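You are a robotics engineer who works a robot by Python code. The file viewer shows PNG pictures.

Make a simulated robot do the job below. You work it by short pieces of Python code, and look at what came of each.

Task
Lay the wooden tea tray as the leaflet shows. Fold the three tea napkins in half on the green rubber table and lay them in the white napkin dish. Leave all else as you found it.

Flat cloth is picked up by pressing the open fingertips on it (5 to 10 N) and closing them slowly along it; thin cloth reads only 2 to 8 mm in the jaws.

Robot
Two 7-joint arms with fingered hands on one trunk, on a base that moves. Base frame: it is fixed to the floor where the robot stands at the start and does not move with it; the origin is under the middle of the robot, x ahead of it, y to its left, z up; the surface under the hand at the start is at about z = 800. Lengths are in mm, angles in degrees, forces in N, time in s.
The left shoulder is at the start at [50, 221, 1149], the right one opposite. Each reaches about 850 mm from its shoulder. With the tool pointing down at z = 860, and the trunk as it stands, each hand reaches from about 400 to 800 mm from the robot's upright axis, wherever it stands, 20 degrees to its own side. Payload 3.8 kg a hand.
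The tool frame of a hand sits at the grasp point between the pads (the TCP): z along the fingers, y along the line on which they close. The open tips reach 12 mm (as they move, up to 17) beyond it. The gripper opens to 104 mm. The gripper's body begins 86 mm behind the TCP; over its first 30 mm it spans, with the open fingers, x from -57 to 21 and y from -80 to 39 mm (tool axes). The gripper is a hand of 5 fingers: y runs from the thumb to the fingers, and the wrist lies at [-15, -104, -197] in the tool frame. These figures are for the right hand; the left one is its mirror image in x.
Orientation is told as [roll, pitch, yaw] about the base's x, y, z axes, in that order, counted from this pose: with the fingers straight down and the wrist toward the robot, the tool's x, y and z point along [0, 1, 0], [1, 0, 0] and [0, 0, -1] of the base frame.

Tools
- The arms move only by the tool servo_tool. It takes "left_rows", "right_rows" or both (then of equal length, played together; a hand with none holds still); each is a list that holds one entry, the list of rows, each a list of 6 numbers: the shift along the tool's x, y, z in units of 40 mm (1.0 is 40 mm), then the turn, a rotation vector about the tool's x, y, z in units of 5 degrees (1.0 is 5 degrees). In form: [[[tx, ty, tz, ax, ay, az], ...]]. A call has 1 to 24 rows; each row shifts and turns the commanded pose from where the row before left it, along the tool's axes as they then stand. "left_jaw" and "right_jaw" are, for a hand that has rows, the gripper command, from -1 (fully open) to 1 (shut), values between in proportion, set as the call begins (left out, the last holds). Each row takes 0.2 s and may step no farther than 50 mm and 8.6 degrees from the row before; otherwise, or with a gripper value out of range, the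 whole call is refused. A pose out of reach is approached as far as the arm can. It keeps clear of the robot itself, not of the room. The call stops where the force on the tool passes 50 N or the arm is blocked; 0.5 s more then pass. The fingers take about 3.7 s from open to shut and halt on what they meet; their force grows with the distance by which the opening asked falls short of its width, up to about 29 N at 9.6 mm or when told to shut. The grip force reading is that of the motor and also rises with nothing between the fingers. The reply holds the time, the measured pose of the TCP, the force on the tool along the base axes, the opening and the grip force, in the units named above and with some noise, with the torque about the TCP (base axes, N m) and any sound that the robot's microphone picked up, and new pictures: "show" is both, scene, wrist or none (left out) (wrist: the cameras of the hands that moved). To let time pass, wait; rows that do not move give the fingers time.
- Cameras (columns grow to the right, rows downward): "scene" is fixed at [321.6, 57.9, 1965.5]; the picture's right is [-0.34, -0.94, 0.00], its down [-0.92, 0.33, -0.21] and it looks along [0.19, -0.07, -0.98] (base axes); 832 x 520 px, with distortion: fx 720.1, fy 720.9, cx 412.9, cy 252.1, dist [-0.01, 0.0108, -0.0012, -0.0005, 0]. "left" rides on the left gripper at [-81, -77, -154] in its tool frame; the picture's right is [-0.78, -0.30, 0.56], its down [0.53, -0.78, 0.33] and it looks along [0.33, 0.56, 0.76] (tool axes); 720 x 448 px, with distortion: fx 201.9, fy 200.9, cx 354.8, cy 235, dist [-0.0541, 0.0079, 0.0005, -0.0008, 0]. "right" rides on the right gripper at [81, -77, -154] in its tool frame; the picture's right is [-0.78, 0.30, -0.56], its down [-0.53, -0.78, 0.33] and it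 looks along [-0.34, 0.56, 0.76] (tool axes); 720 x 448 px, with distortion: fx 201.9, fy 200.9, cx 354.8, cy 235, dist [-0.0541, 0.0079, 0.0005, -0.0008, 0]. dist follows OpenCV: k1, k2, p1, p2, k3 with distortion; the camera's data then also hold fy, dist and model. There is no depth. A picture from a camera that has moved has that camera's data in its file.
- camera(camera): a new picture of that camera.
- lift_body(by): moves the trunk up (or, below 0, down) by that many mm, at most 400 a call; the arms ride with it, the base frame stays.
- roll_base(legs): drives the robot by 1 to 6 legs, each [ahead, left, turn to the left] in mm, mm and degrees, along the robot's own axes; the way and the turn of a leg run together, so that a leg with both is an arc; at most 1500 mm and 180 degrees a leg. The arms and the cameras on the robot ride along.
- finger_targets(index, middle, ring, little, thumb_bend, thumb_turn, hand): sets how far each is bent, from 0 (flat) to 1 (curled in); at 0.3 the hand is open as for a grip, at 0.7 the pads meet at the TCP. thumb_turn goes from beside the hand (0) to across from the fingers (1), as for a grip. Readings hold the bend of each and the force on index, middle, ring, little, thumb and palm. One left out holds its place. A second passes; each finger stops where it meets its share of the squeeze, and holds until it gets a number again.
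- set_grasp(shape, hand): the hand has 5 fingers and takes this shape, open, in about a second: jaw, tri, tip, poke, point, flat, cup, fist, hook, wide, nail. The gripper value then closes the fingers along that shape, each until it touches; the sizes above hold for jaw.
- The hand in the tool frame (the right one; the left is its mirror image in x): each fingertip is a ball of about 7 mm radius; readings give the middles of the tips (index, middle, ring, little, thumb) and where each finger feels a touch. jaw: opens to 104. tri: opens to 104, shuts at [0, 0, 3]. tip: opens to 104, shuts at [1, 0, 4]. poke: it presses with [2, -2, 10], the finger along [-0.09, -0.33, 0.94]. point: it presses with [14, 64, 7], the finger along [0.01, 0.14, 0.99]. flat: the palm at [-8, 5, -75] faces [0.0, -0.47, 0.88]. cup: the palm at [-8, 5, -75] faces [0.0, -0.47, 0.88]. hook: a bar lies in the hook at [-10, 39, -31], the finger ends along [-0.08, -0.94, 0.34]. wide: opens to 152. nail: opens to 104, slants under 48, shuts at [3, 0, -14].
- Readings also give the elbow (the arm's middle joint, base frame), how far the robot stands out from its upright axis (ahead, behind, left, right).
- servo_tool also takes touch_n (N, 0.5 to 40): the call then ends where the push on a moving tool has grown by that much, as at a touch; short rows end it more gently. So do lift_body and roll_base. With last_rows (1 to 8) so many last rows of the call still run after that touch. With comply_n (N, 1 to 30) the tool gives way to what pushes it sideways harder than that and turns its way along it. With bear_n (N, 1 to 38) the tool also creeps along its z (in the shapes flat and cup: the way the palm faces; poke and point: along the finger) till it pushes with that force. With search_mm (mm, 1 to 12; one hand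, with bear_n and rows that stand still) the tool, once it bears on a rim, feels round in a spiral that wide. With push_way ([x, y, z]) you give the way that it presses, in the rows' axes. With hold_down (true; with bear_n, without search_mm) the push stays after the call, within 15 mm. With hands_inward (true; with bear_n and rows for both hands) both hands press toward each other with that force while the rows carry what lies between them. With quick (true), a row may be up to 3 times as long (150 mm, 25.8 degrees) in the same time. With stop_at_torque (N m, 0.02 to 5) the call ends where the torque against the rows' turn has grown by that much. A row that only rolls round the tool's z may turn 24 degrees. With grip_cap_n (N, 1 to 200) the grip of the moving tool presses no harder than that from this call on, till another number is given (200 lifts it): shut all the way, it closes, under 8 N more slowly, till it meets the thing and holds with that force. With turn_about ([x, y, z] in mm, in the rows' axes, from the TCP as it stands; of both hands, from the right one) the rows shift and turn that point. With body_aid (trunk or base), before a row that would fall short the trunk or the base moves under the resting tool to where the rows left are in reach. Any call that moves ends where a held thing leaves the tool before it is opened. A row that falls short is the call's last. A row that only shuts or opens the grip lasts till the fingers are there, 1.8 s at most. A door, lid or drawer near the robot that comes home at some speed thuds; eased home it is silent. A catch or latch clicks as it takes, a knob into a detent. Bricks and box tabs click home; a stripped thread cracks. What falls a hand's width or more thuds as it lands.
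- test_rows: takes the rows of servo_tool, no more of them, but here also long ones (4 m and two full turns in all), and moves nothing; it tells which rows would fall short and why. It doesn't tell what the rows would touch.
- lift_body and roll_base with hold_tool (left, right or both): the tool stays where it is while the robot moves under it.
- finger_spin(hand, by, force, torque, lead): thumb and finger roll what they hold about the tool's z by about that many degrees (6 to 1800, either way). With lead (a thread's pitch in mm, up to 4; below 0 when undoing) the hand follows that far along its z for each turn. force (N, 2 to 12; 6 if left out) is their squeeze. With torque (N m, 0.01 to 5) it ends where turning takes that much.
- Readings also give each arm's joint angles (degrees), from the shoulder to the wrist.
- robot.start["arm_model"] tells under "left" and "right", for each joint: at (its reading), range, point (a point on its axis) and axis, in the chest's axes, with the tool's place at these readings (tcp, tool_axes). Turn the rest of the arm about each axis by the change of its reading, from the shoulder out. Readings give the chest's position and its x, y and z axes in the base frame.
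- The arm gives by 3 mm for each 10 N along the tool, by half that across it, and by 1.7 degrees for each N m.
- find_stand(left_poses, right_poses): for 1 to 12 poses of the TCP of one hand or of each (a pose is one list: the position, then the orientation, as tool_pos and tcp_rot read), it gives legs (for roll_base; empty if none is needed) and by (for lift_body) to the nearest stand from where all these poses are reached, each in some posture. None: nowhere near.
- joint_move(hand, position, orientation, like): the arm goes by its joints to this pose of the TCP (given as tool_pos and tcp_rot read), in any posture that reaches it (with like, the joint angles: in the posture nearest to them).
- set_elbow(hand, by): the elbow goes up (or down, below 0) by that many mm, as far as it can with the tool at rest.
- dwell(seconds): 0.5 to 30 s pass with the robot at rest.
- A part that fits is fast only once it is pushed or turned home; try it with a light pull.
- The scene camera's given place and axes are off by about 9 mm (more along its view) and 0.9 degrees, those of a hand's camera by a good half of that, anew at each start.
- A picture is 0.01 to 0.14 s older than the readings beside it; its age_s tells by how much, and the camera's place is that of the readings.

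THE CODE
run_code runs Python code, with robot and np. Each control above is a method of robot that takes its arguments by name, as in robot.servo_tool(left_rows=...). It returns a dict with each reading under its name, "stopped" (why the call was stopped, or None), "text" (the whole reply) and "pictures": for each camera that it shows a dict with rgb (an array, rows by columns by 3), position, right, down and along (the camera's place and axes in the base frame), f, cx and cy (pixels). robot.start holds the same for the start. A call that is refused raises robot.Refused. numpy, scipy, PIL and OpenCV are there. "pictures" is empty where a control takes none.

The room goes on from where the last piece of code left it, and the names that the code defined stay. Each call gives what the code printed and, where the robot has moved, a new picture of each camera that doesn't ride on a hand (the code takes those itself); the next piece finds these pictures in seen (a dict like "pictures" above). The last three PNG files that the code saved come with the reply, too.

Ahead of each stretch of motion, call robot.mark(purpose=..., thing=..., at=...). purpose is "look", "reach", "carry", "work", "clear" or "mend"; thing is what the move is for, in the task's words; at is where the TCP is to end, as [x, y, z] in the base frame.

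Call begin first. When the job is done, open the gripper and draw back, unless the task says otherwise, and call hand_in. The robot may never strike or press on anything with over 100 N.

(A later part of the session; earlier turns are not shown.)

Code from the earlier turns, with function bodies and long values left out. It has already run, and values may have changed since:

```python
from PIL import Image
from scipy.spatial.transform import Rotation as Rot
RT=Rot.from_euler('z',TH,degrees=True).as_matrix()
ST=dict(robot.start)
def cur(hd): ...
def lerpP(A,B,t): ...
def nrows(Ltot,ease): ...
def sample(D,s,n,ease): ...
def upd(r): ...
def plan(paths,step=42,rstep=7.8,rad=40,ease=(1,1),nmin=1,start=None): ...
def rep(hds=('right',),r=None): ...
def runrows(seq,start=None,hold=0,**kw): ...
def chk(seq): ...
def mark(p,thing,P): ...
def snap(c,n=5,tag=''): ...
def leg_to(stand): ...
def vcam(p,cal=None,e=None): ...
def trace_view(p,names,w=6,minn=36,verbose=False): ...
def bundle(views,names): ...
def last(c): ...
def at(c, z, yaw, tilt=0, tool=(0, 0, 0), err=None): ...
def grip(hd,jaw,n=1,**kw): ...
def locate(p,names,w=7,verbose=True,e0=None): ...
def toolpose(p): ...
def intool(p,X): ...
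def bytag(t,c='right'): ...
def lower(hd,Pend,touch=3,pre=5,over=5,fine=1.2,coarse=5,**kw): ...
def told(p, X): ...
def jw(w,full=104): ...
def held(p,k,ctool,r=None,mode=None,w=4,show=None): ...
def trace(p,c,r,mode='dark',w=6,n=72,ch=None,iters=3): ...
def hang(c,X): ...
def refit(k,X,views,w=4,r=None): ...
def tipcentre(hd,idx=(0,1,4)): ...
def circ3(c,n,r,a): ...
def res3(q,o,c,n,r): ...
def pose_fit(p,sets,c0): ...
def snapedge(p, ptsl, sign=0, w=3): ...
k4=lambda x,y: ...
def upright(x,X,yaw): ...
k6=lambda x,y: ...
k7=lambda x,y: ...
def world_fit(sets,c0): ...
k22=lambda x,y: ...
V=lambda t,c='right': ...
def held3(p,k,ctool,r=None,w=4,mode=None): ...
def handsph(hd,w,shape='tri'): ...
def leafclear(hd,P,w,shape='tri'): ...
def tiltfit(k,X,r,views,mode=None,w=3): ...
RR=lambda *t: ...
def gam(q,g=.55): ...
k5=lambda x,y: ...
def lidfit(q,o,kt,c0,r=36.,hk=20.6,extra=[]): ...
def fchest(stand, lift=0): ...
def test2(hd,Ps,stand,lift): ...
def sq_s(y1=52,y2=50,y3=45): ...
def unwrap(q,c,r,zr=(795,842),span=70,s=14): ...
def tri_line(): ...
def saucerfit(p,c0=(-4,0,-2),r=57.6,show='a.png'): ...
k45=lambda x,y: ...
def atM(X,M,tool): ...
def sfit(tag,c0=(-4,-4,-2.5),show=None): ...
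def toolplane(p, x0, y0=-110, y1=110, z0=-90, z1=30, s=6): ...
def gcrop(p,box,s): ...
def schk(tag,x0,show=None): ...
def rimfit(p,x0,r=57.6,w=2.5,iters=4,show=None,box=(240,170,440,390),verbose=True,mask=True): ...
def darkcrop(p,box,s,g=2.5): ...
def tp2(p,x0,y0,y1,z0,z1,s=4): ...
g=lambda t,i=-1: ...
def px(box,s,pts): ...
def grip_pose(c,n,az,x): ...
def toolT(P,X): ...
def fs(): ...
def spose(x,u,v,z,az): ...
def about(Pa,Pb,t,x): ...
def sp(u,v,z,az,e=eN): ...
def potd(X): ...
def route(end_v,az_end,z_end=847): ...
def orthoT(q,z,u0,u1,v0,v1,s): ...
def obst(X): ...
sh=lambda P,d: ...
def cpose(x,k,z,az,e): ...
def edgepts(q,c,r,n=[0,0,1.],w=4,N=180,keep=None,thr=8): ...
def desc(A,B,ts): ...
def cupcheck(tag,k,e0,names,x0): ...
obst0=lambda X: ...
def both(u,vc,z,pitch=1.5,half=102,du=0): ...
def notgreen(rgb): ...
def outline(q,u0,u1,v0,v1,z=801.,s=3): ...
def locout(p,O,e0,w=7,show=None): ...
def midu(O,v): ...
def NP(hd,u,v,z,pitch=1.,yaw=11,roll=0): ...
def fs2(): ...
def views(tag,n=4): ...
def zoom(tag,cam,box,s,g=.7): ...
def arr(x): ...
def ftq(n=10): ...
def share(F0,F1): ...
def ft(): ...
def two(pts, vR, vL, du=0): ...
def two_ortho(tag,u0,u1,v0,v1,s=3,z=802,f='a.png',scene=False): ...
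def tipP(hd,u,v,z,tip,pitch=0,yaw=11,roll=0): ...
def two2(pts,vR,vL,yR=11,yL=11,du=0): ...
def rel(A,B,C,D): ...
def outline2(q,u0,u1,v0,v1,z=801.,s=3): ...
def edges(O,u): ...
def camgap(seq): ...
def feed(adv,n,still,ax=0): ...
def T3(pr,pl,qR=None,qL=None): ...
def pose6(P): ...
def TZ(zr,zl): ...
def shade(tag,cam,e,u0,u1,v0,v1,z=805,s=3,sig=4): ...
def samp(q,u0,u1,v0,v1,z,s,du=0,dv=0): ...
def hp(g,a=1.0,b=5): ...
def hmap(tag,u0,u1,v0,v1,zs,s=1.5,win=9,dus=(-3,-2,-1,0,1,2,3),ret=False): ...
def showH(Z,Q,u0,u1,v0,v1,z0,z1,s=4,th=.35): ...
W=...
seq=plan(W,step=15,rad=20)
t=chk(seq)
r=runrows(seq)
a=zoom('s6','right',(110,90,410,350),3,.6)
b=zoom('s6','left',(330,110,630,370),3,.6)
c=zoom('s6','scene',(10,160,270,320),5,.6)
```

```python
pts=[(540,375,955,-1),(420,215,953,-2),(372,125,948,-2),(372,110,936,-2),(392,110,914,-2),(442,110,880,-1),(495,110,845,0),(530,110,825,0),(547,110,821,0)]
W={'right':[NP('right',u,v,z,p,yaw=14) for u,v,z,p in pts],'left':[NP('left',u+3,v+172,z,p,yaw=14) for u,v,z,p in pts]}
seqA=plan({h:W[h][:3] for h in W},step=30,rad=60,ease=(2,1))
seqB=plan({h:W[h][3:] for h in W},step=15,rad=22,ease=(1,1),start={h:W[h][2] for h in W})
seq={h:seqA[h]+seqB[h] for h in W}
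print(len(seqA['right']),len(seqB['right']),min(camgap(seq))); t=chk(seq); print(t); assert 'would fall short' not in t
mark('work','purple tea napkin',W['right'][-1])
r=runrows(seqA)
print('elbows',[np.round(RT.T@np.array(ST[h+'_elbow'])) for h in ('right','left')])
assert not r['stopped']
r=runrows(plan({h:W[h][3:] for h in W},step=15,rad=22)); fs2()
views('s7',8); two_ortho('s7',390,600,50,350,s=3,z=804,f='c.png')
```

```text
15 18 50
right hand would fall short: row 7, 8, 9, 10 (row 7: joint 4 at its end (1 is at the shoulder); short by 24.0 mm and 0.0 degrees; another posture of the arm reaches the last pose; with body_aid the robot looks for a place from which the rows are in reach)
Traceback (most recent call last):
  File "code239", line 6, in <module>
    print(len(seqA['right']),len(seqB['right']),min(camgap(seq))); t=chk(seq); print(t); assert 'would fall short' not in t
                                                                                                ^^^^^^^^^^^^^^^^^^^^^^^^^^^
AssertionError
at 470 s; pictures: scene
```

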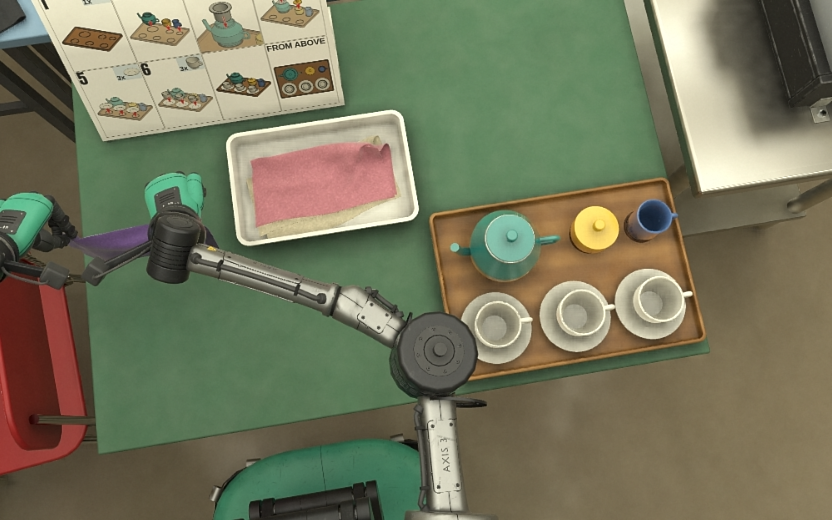

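```python
pts=[(540,375,955,-3),(430,215,953,-8),(382,125,948,-10),(380,110,936,-10),(398,110,914,-9),(444,110,880,-6),(495,110,845,-2),(530,110,825,0),(547,110,821,0)]
W={'right':[NP('right',u,v,z,p,yaw=14) for u,v,z,p in pts],'left':[NP('left',u+3,v+172,z,p,yaw=14) for u,v,z,p in pts]}
seqA=plan({h:W[h][:3] for h in W},step=30,rad=60,ease=(2,1))
seqB=plan({h:W[h][3:] for h in W},step=15,rad=22,ease=(1,1),start={h:W[h][2] for h in W})
seq={h:seqA[h]+seqB[h] for h in W}
print(len(seqA['right']),len(seqB['right']),camgap(seq)); t=chk(seq); print(t)
```

```text
15 17 [53, 52, 50, 49, 48, 47, 46, 45, 43, 42, 41, 40, 40, 39, 39, 39, 39, 39, 40, 41, 42, 43, 44, 46, 47, 48, 49, 50, 51, 52, 52, 52]
every row is in reach
at 470 s; pictures: scene
```

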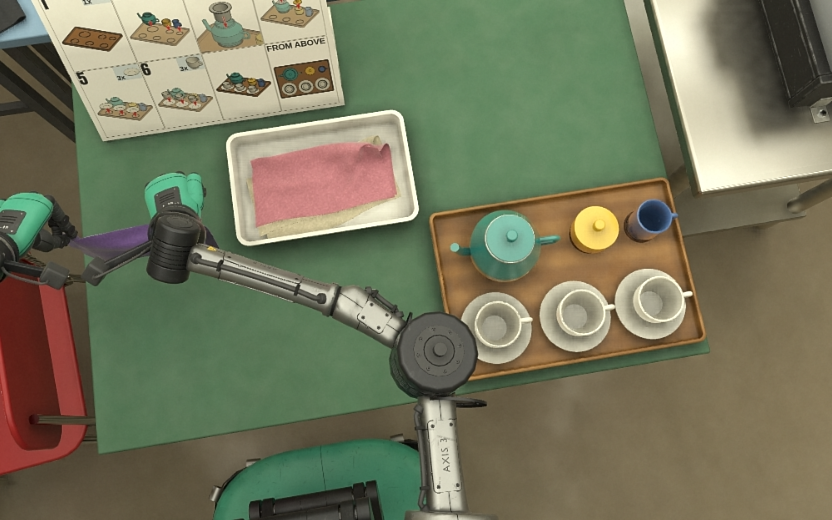

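```python
def NQ(hd,u,v,z,pitch=0,yaw=14):
    P=NP(hd,u,v,z,0,yaw); Ry=RT@Rot.from_euler('y',-pitch,degrees=True).as_matrix()@RT.T
    return (P[0],Ry@P[1])
W={'right':[NQ('right',u,v,z,p) for u,v,z,p in pts],'left':[NQ('left',u+3,v+172,z,p) for u,v,z,p in pts]}
seqA=plan({h:W[h][:3] for h in W},step=30,rad=60,ease=(2,1))
seqB=plan({h:W[h][3:] for h in W},step=15,rad=22,ease=(1,1),start={h:W[h][2] for h in W})
seq={h:seqA[h]+seqB[h] for h in W}
print(len(seqA['right']),len(seqB['right']),min(camgap(seq))); t=chk(seq); print(t); assert 'would fall short' not in t and min(camgap(seq))>=50
mark('work','purple tea napkin',W['right'][-1])
r=runrows(seqA)
print('elbows',[np.round(RT.T@np.array(ST[h+'_elbow'])) for h in ('right','left')])
assert not r['stopped']
r=runrows(plan({h:W[h][3:] for h in W},step=15,rad=22)); fs2()
views('s7',8); two_ortho('s7',390,600,50,350,s=3,z=804,f='c.png')
```

```text
15 17 52
every row is in reach
right T [384.9 121.6 950.3  14.2  -9.5   2.3] F [1.  1.7 0. ] w 0.0 gf 12.1 ff [0.0, 0.0, 0.0, 0.0, 0.0, 0.0] q [83, 84, -72, 141, 74, -72, 46]
left T [381.7 296.7 949.9 -14.1  -9.4  -2.4] F [ 0.1 -1.   0.2] w 0.0 gf 12.0 ff [0.0, 0.1, 0.0, 0.0, 0.0, 0.0] q [88, 28, -80, 126, 59, -94, 81]
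t 473.4 stopped: None {"left joints allow a turn about the tool's z of": [230.0, -130.0], "right joints allow a turn about the tool's z of": [120.0, -210.0]}
elbows [array([ 120., -177., 1142.]), array([ 331.,  661., 1107.])]
right T [549.7 107.8 823.6  14.2  -0.1  -0.1] F [0.6 1.  0. ] w 0.0 gf 11.6 ff [0.0, 0.0, 0.0, 0.0, 0.0, 0.0] q [73, 64, -82, 108, 51, -50, 41]
left T [547.9 282.  821.3 -14.2  -0.3  -0.2] F [-0.6 -0.3  0.4] w 0.0 gf 12.0 ff [0.1, 0.1, 0.0, 0.0, 0.0, 0.0] q [81, 20, -91, 93, 39, -67, 68]
t 477.4 stopped: None {"left joints allow a turn about the tool's z of": [120.0, -100.0], "right joints allow a turn about the tool's z of": [150.0, -180.0]}
  right true [547.  110.  821.1] F [0.6, 1.0, 0.0] w 0.0 ff [0.0, 0.0, 0.0, 0.0, 0.0, 0.0] tips [[8.9, 0.5, 3.2], [-8.3, 2.2, 3.8], [-0.2, -9.5, 3.5]]
  left true [550.5 281.7 820.2] F [-0.6, -0.3, 0.4] w 0.0 ff [0.1, 0.1, 0.0, 0.0, 0.0, 0.0] tips [[-9.2, 1.7, 4.3], [12.0, 1.0, 3.6], [0.7, -8.0, 3.5]]
at 477 s; pictures: scene, a.png, b.png, c.png
```

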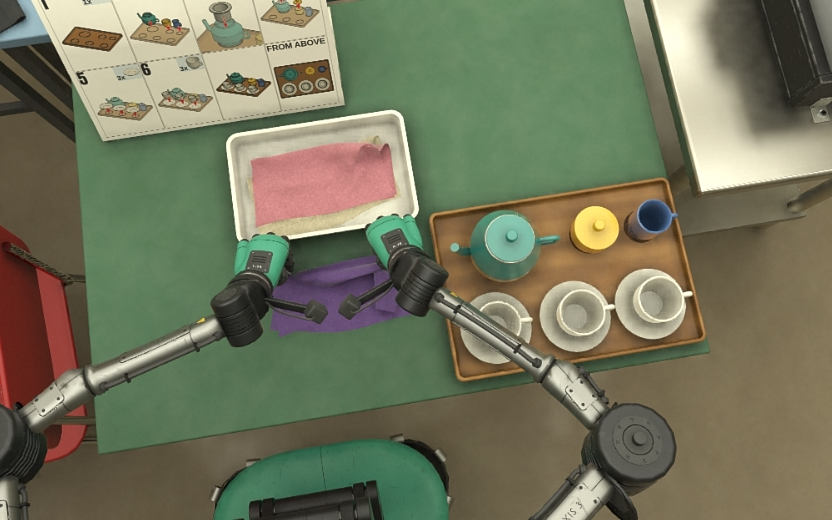

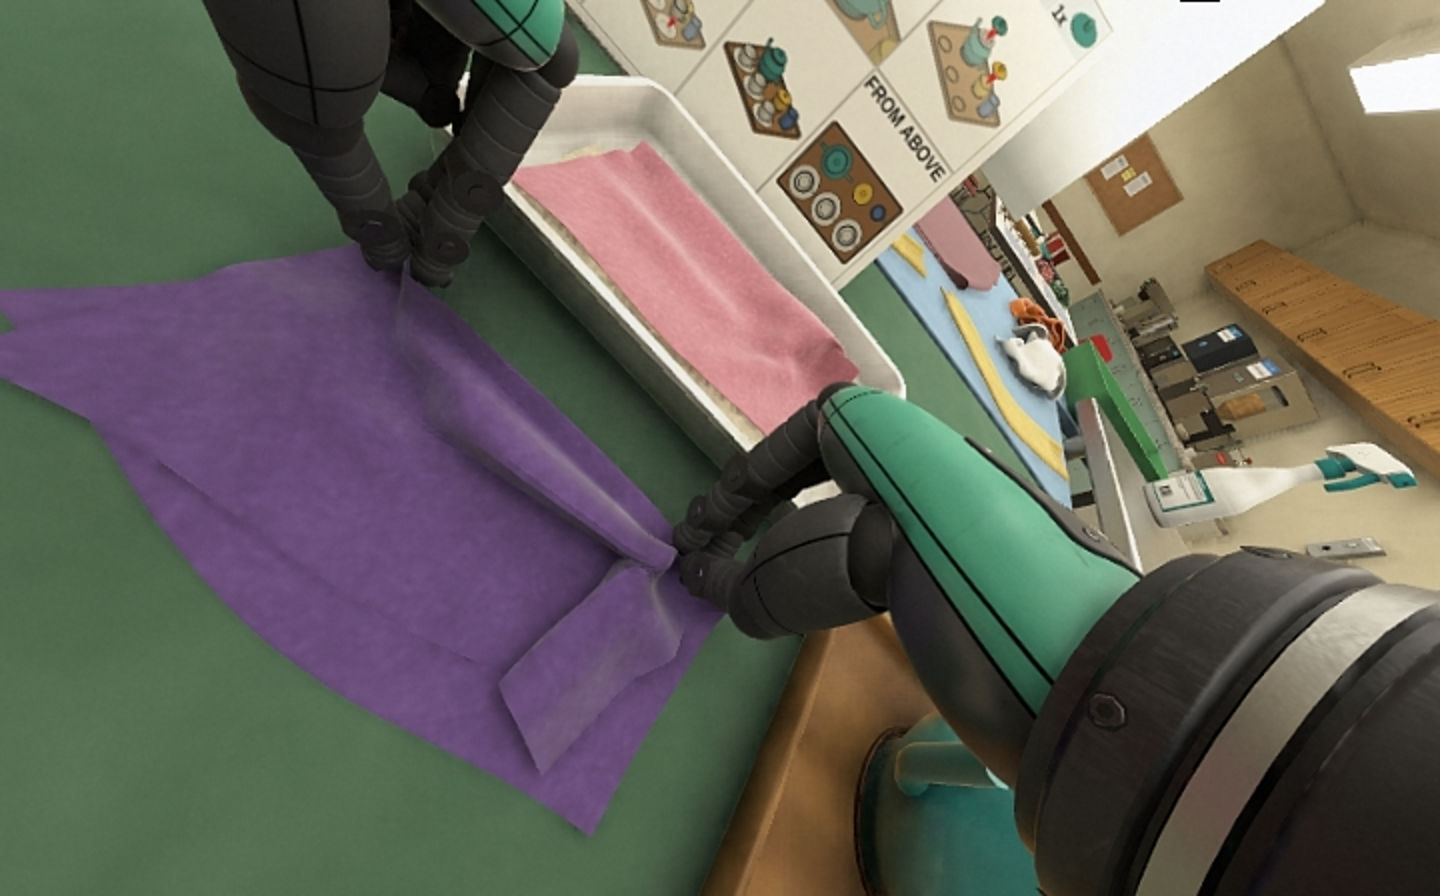

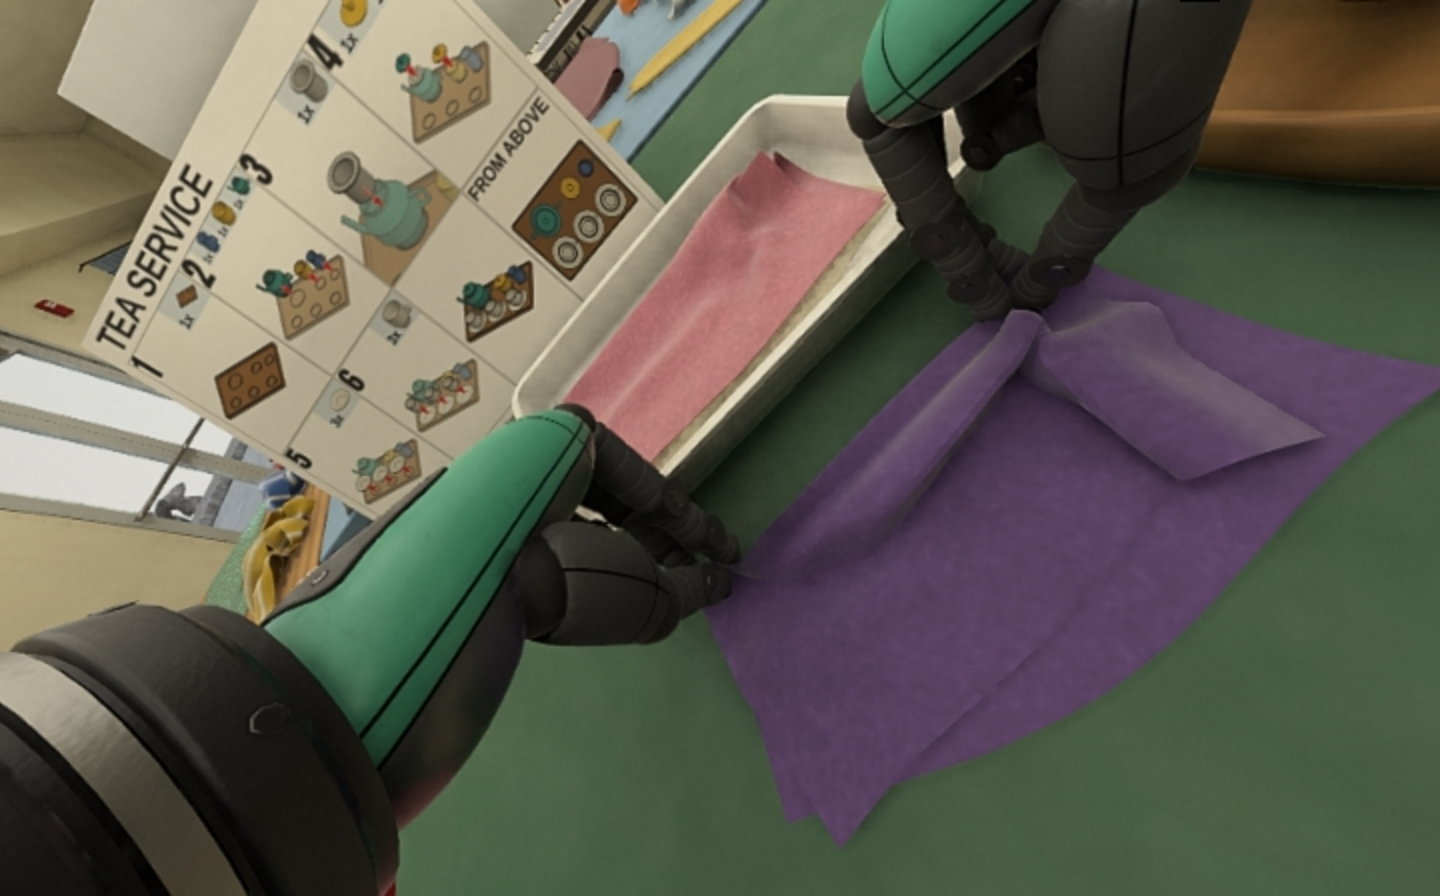

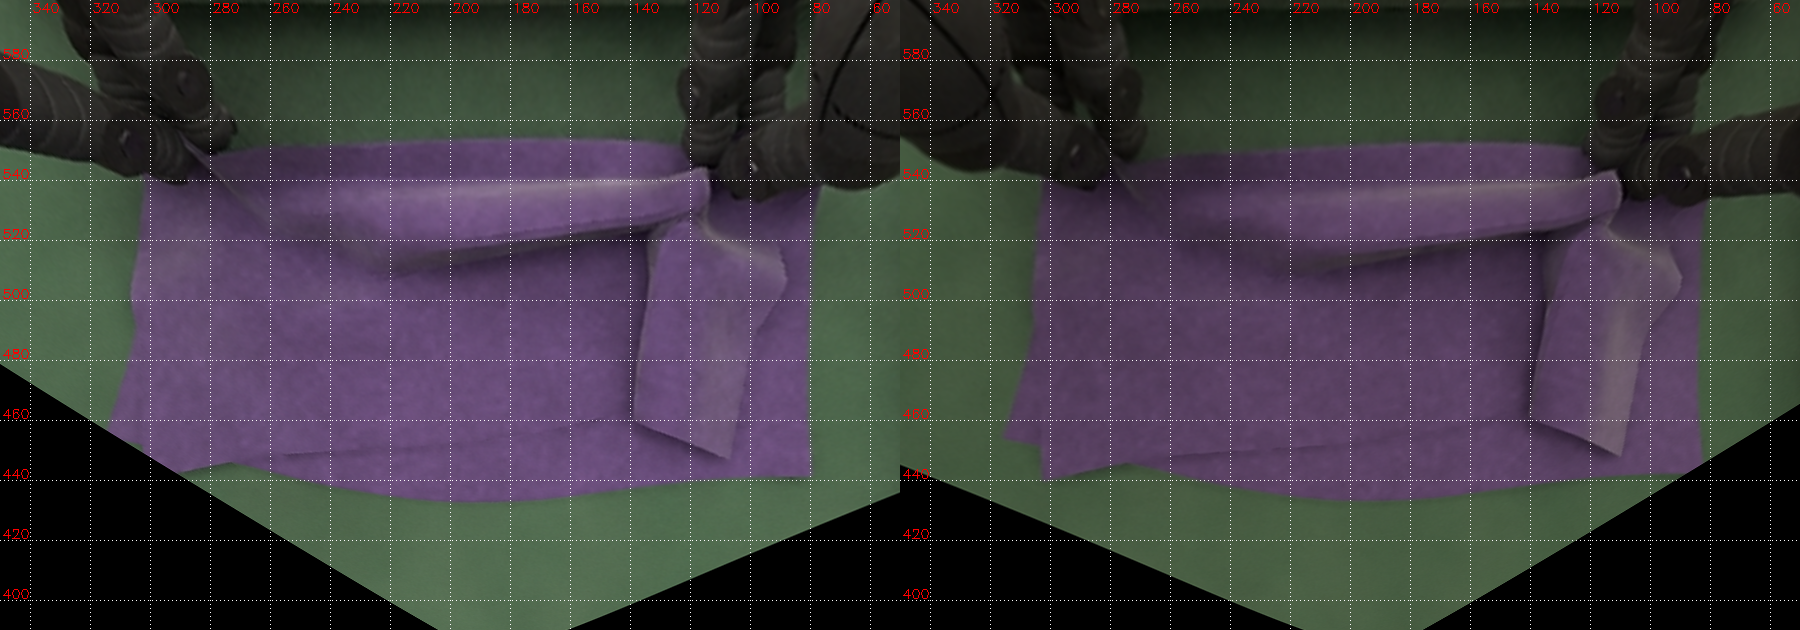

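```python
A=cur('right'); B=NQ('right',548,110,824); C=NQ('right',546,109,840); D=NQ('right',538,106,852)
seq={'right':[lerpP(A,B,.4),B,lerpP(B,C,.45),C,lerpP(C,D,.65),D]}
print(camgap({'right':seq['right'],'left':[cur('left')]*6})); t=chk(seq); print(t); assert 'would fall short' not in t
mark('mend','purple tea napkin',D)
r=runrows(seq,right_jaw=jw(26)); fs2()
views('s8',8); two_ortho('s8',390,600,50,350,s=3,z=804,f='c.png')
```

```text
[53, 53, 54, 57, 62, 66]
every row is in reach
right T [540.8 102.9 854.5  14.1  -0.1  -0.1] F [ 0.8  0.6 -0.2] w 28.0 gf 0.0 ff [0.0, 0.0, 0.1, 0.1, 0.1, 0.1] q [76, 67, -81, 112, 55, -52, 40]
t 479.0 stopped: None {"right joints allow a turn about the tool's z of": [140.0, -190.0]}
  right true [538.1 105.2 852. ] F [0.8, 0.6, -0.2] w 28.0 ff [0.0, 0.0, 0.1, 0.1, 0.1, 0.1] tips [[9.6, 20.6, 3.0], [-8.4, 19.6, 2.4], [0.0, -20.9, 2.9]]
  left true [550.3 281.7 820. ] F [-0.5, 0.3, 0.5] w 0.0 ff [0.0, 0.0, 0.0, 0.0, 0.1, 0.0] tips [[-9.2, 1.7, 4.3], [12.0, 1.0, 3.6], [1.4, -7.6, 3.7]]
at 479 s; pictures: scene, a.png, b.png, c.png
```

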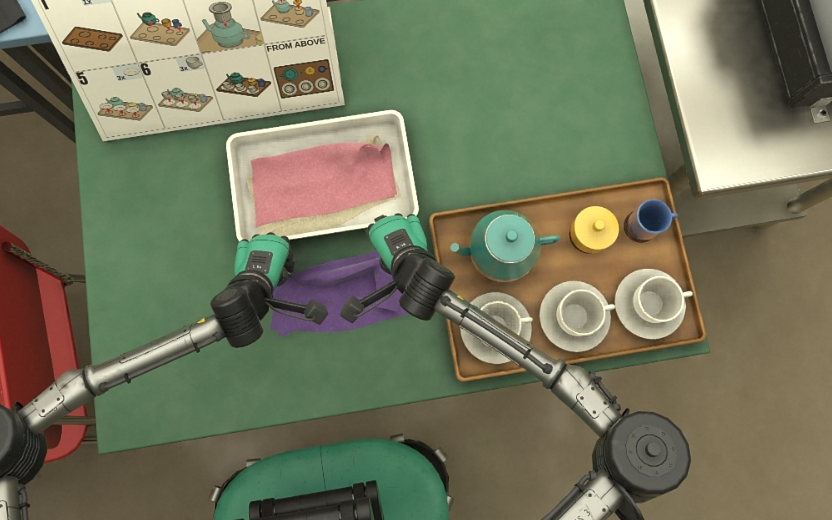

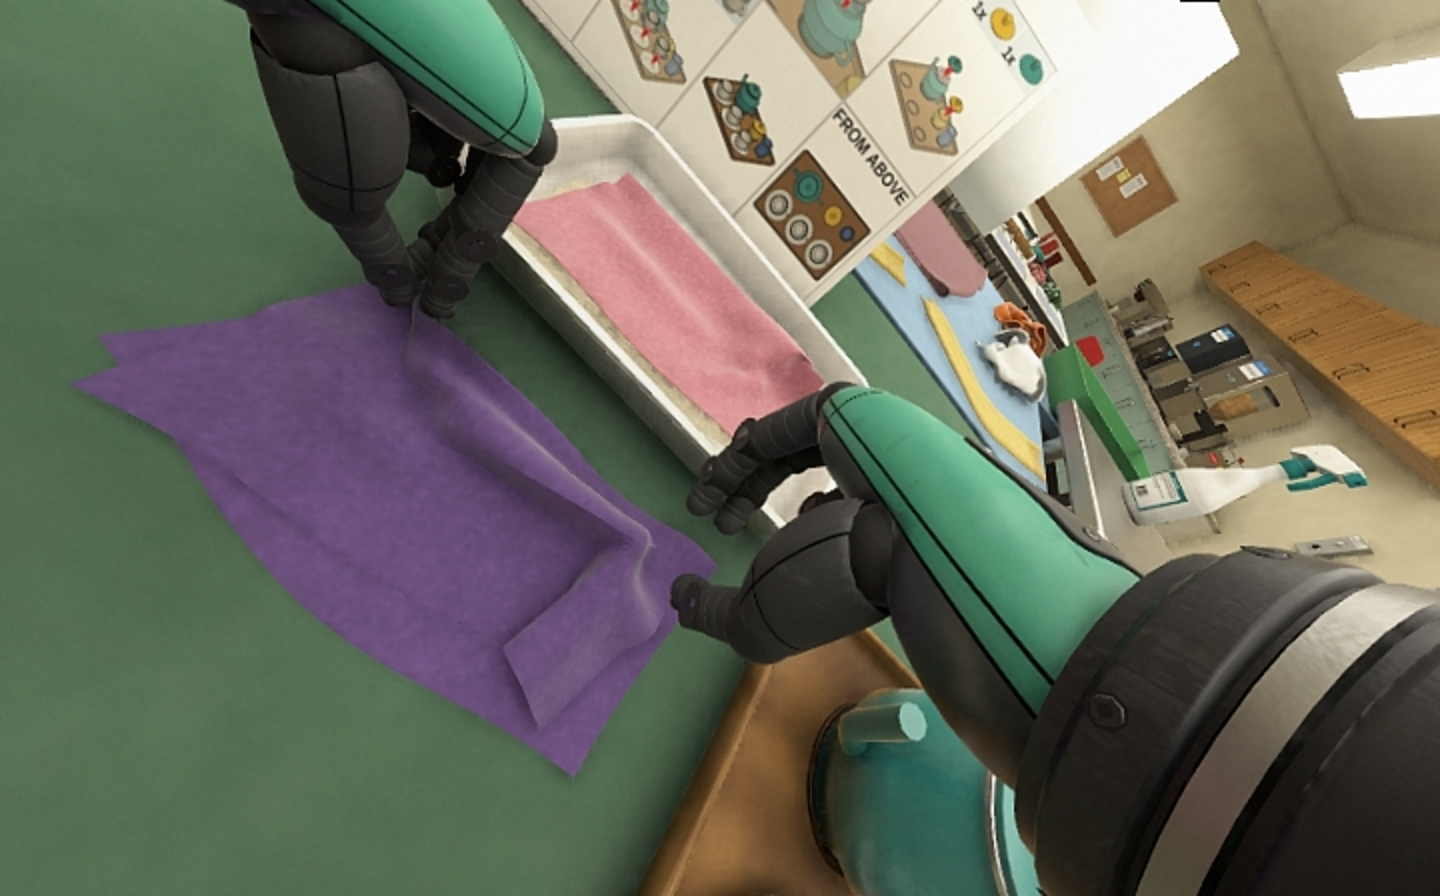

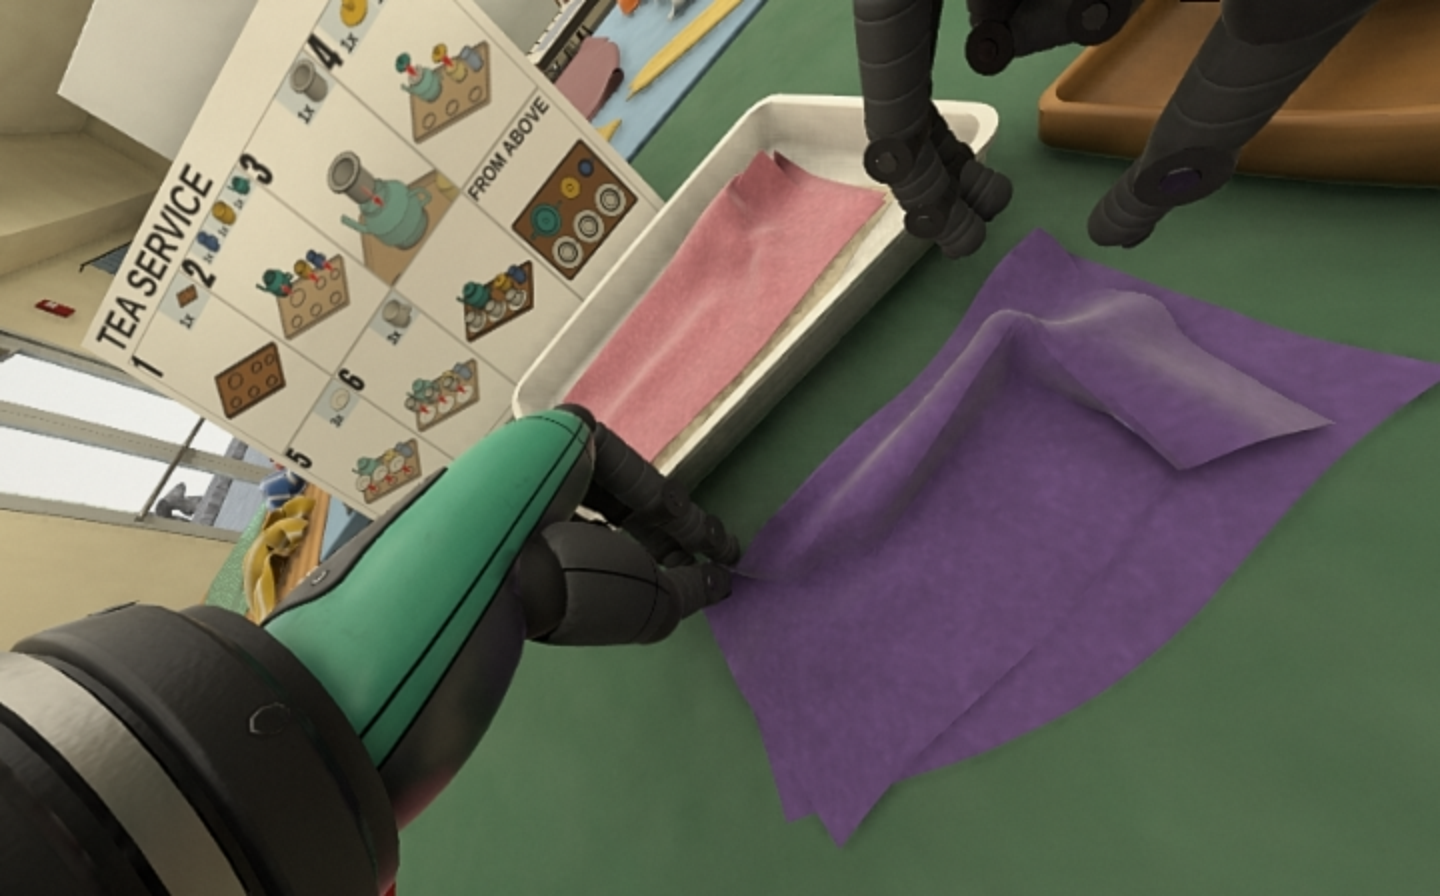

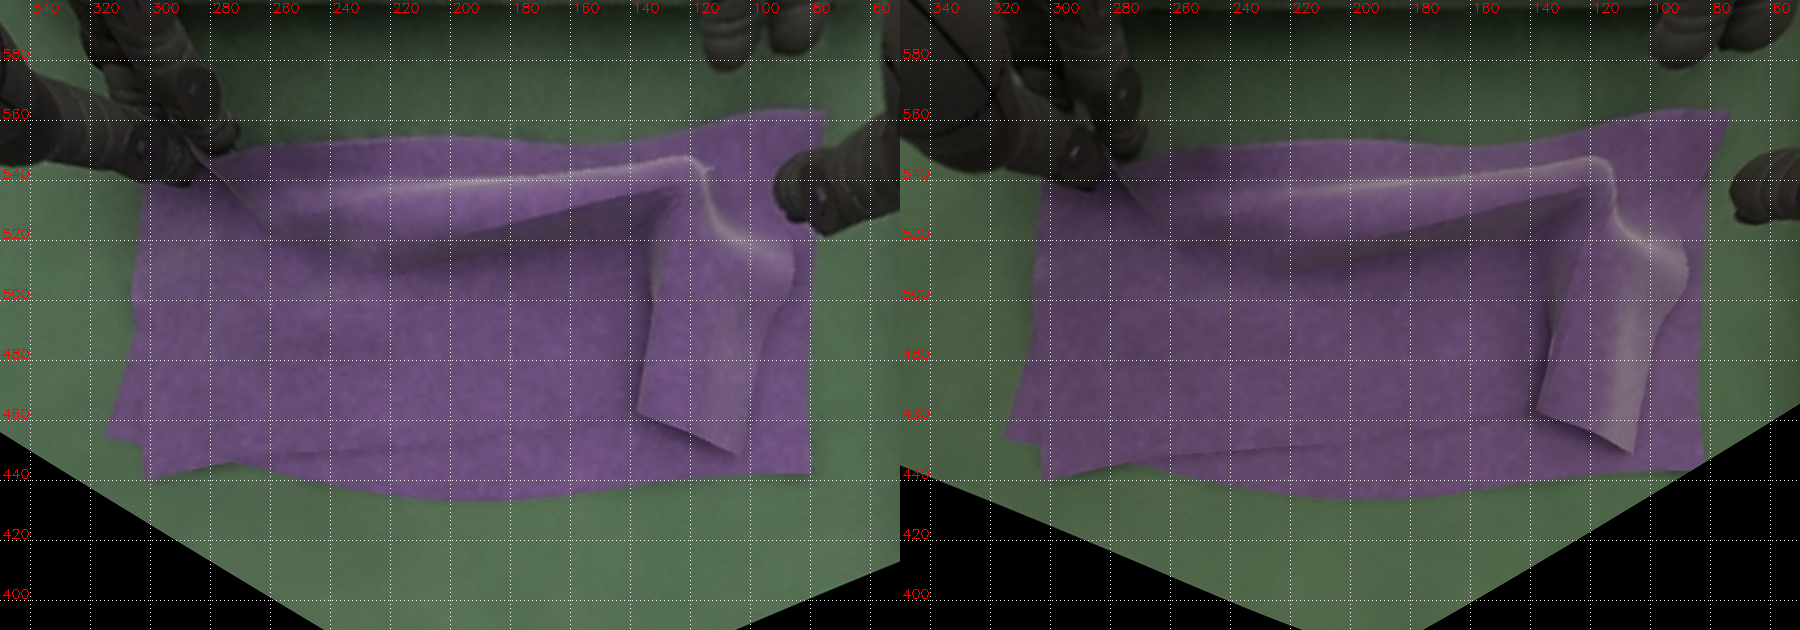

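```python
tp=[0,-21,3]
P0=tipP('right',490,93,840,tp,8,6); P1=tipP('right',468,91,826,tp,12,2); P2=tipP('right',467,91,812,tp,12,2); P3=tipP('right',442,100,809,tp,12,2)
seq=plan({'right':[P0,P1,P2]},step=16,rad=15)
sq={'right':seq['right']+[P3]}
print(camgap({'right':sq['right'],'left':[cur('left')]*len(sq['right'])})); t=chk(sq); print(t); assert 'would fall short' not in t
mark('mend','purple tea napkin',P3)
F0=ft()
r=runrows(seq)
def down_rows(hd,dT,n):  # table-frame shift -> rows in tool axes
    d=cur(hd)[1].T@(RT@np.array(dT,float)); return [[*(d/n/40),0,0,0] for _ in range(n)]
dn=lambda hd:[float(x) for x in cur(hd)[1].T@np.array([0,0,-1.])]
r=upd(robot.servo_tool(right_rows=[[[0]*6]*4],bear_n=4.5,push_way=dn('right'))); rep(['right'],r); print(ST.get('right_touch'))
views('s9',4); two_ortho('s9',390,600,50,350,s=3,z=804,f='c.png')
```

```text
[67, 69, 76, 84, 93, 97, 98, 116]
every row is in reach
right T [489.4  90.8 821.1   1.8  11.9   0.3] F [ 0.7  0.5 -0.1] w 28.0 gf 0.0 ff [0.1, 0.1, 0.1, 0.0, 0.0, 0.0] q [62, 76, -83, 128, 16, -51, 77]
t 480.9 stopped: None {"right joints allow a turn about the tool's z of": [110.0, -30.0]}
right T [489.7  90.4 815.2   1.8  11.7   0.3] F [-0.6  0.7  1.8] w 24.7 gf 3.8 ff [0.0, 0.0, 0.0, 0.0, 0.0, 0.0] q [62, 76, -83, 127, 16, -51, 77]
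t 482.3 stopped: None {'left_mean force': [-0.3, 0.26, 0.47], 'right_mean force': [-0.28, 0.48, 2.26], "right joints allow a turn about the tool's z of": [110.0, -30.0]}
[[3.7, 8.8, 10.6], None, None, None, None]
at 482 s; pictures: scene, a.png, b.png, c.png
```

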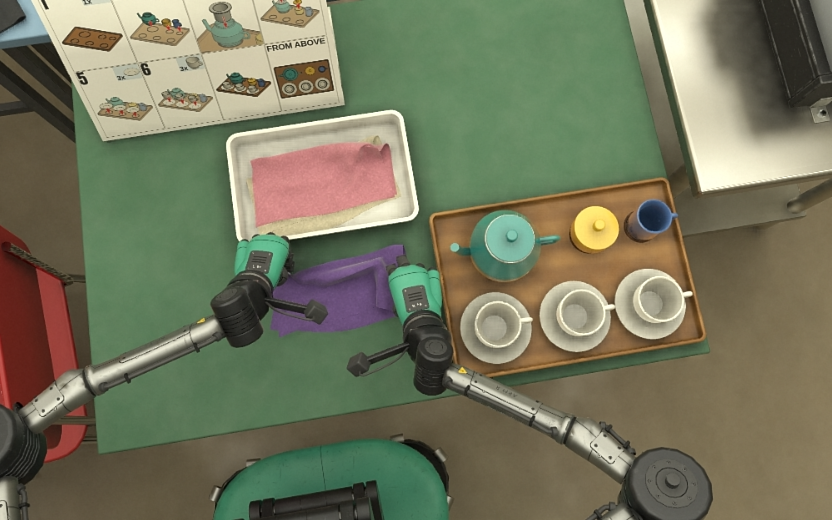

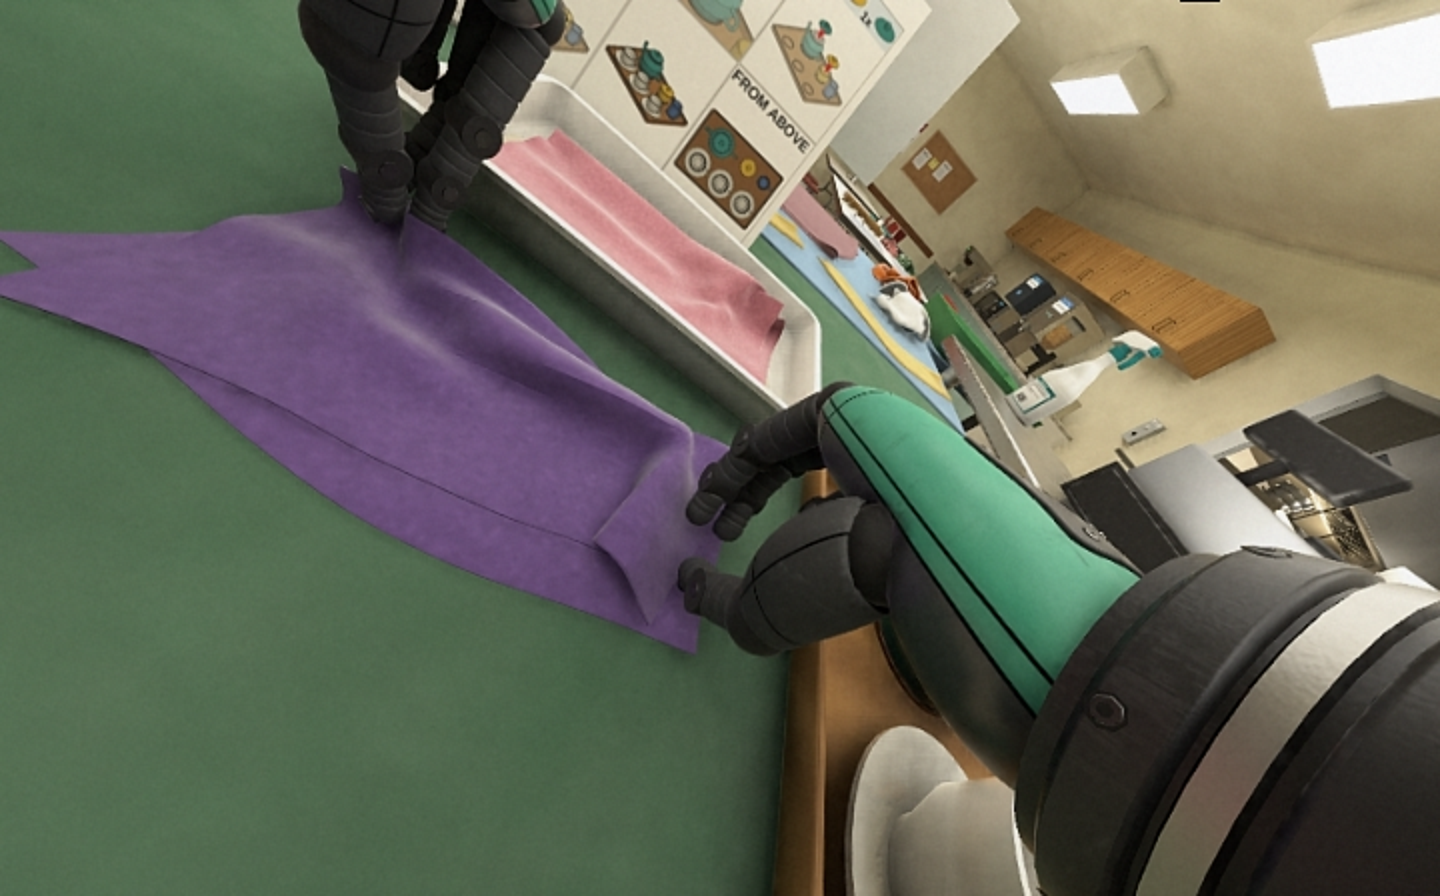

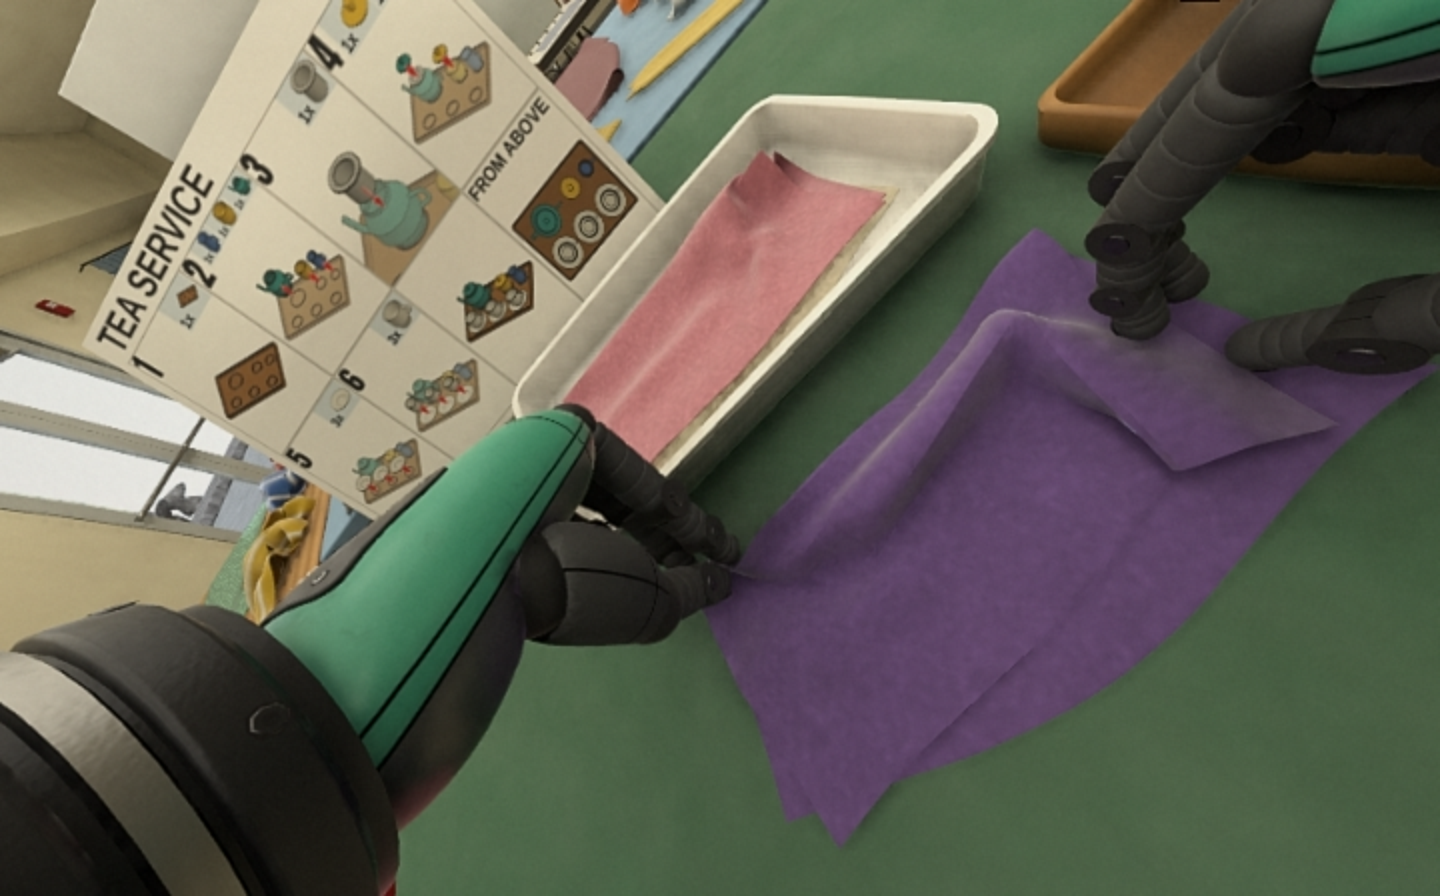

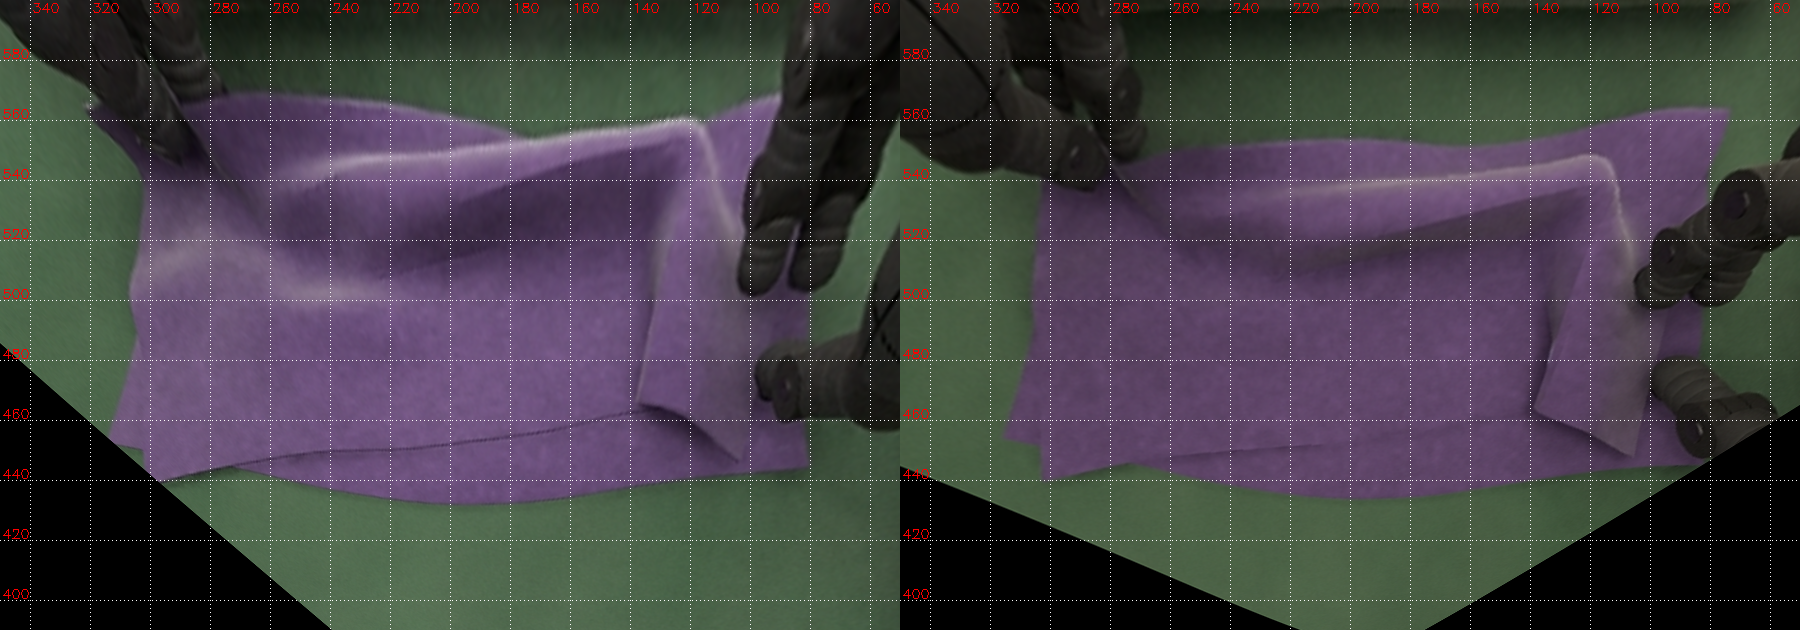

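```python
r=upd(robot.servo_tool(right_rows=[down_rows('right',(-27,9,0),6)],bear_n=5,push_way=dn('right'))); rep(['right'],r); fs2()
views('t0',4); two_ortho('t0',390,600,50,350,s=3,z=804,f='c.png')
```

```text
right T [464.1  98.7 814.2   1.9  12.3   0.1] F [ 3.6 -0.7  4.5] w 20.3 gf 0.1 ff [0.0, 0.0, 0.1, 0.1, 0.0, 0.0] q [59, 78, -83, 132, 11, -53, 81]
t 484.1 stopped: None {"right joints allow a turn about the tool's z of": [110.0, -30.0]}
  right true [461.3 100.9 811.7] F [3.6, -0.7, 4.5] w 20.3 ff [0.0, 0.0, 0.1, 0.1, 0.0, 0.0] tips [[8.4, 16.8, 4.4], [-7.6, 16.9, 2.6], [-0.8, -9.8, 1.4]]
  left true [550.3 281.8 820.2] F [-0.2, -0.1, 0.3] w 0.0 ff [0.1, 0.0, 0.0, 0.1, 0.0, 0.1] tips [[-9.2, 1.7, 4.3], [12.0, 1.0, 3.6], [1.4, -7.6, 3.7]]
at 484 s; pictures: scene, a.png, b.png, c.png
```

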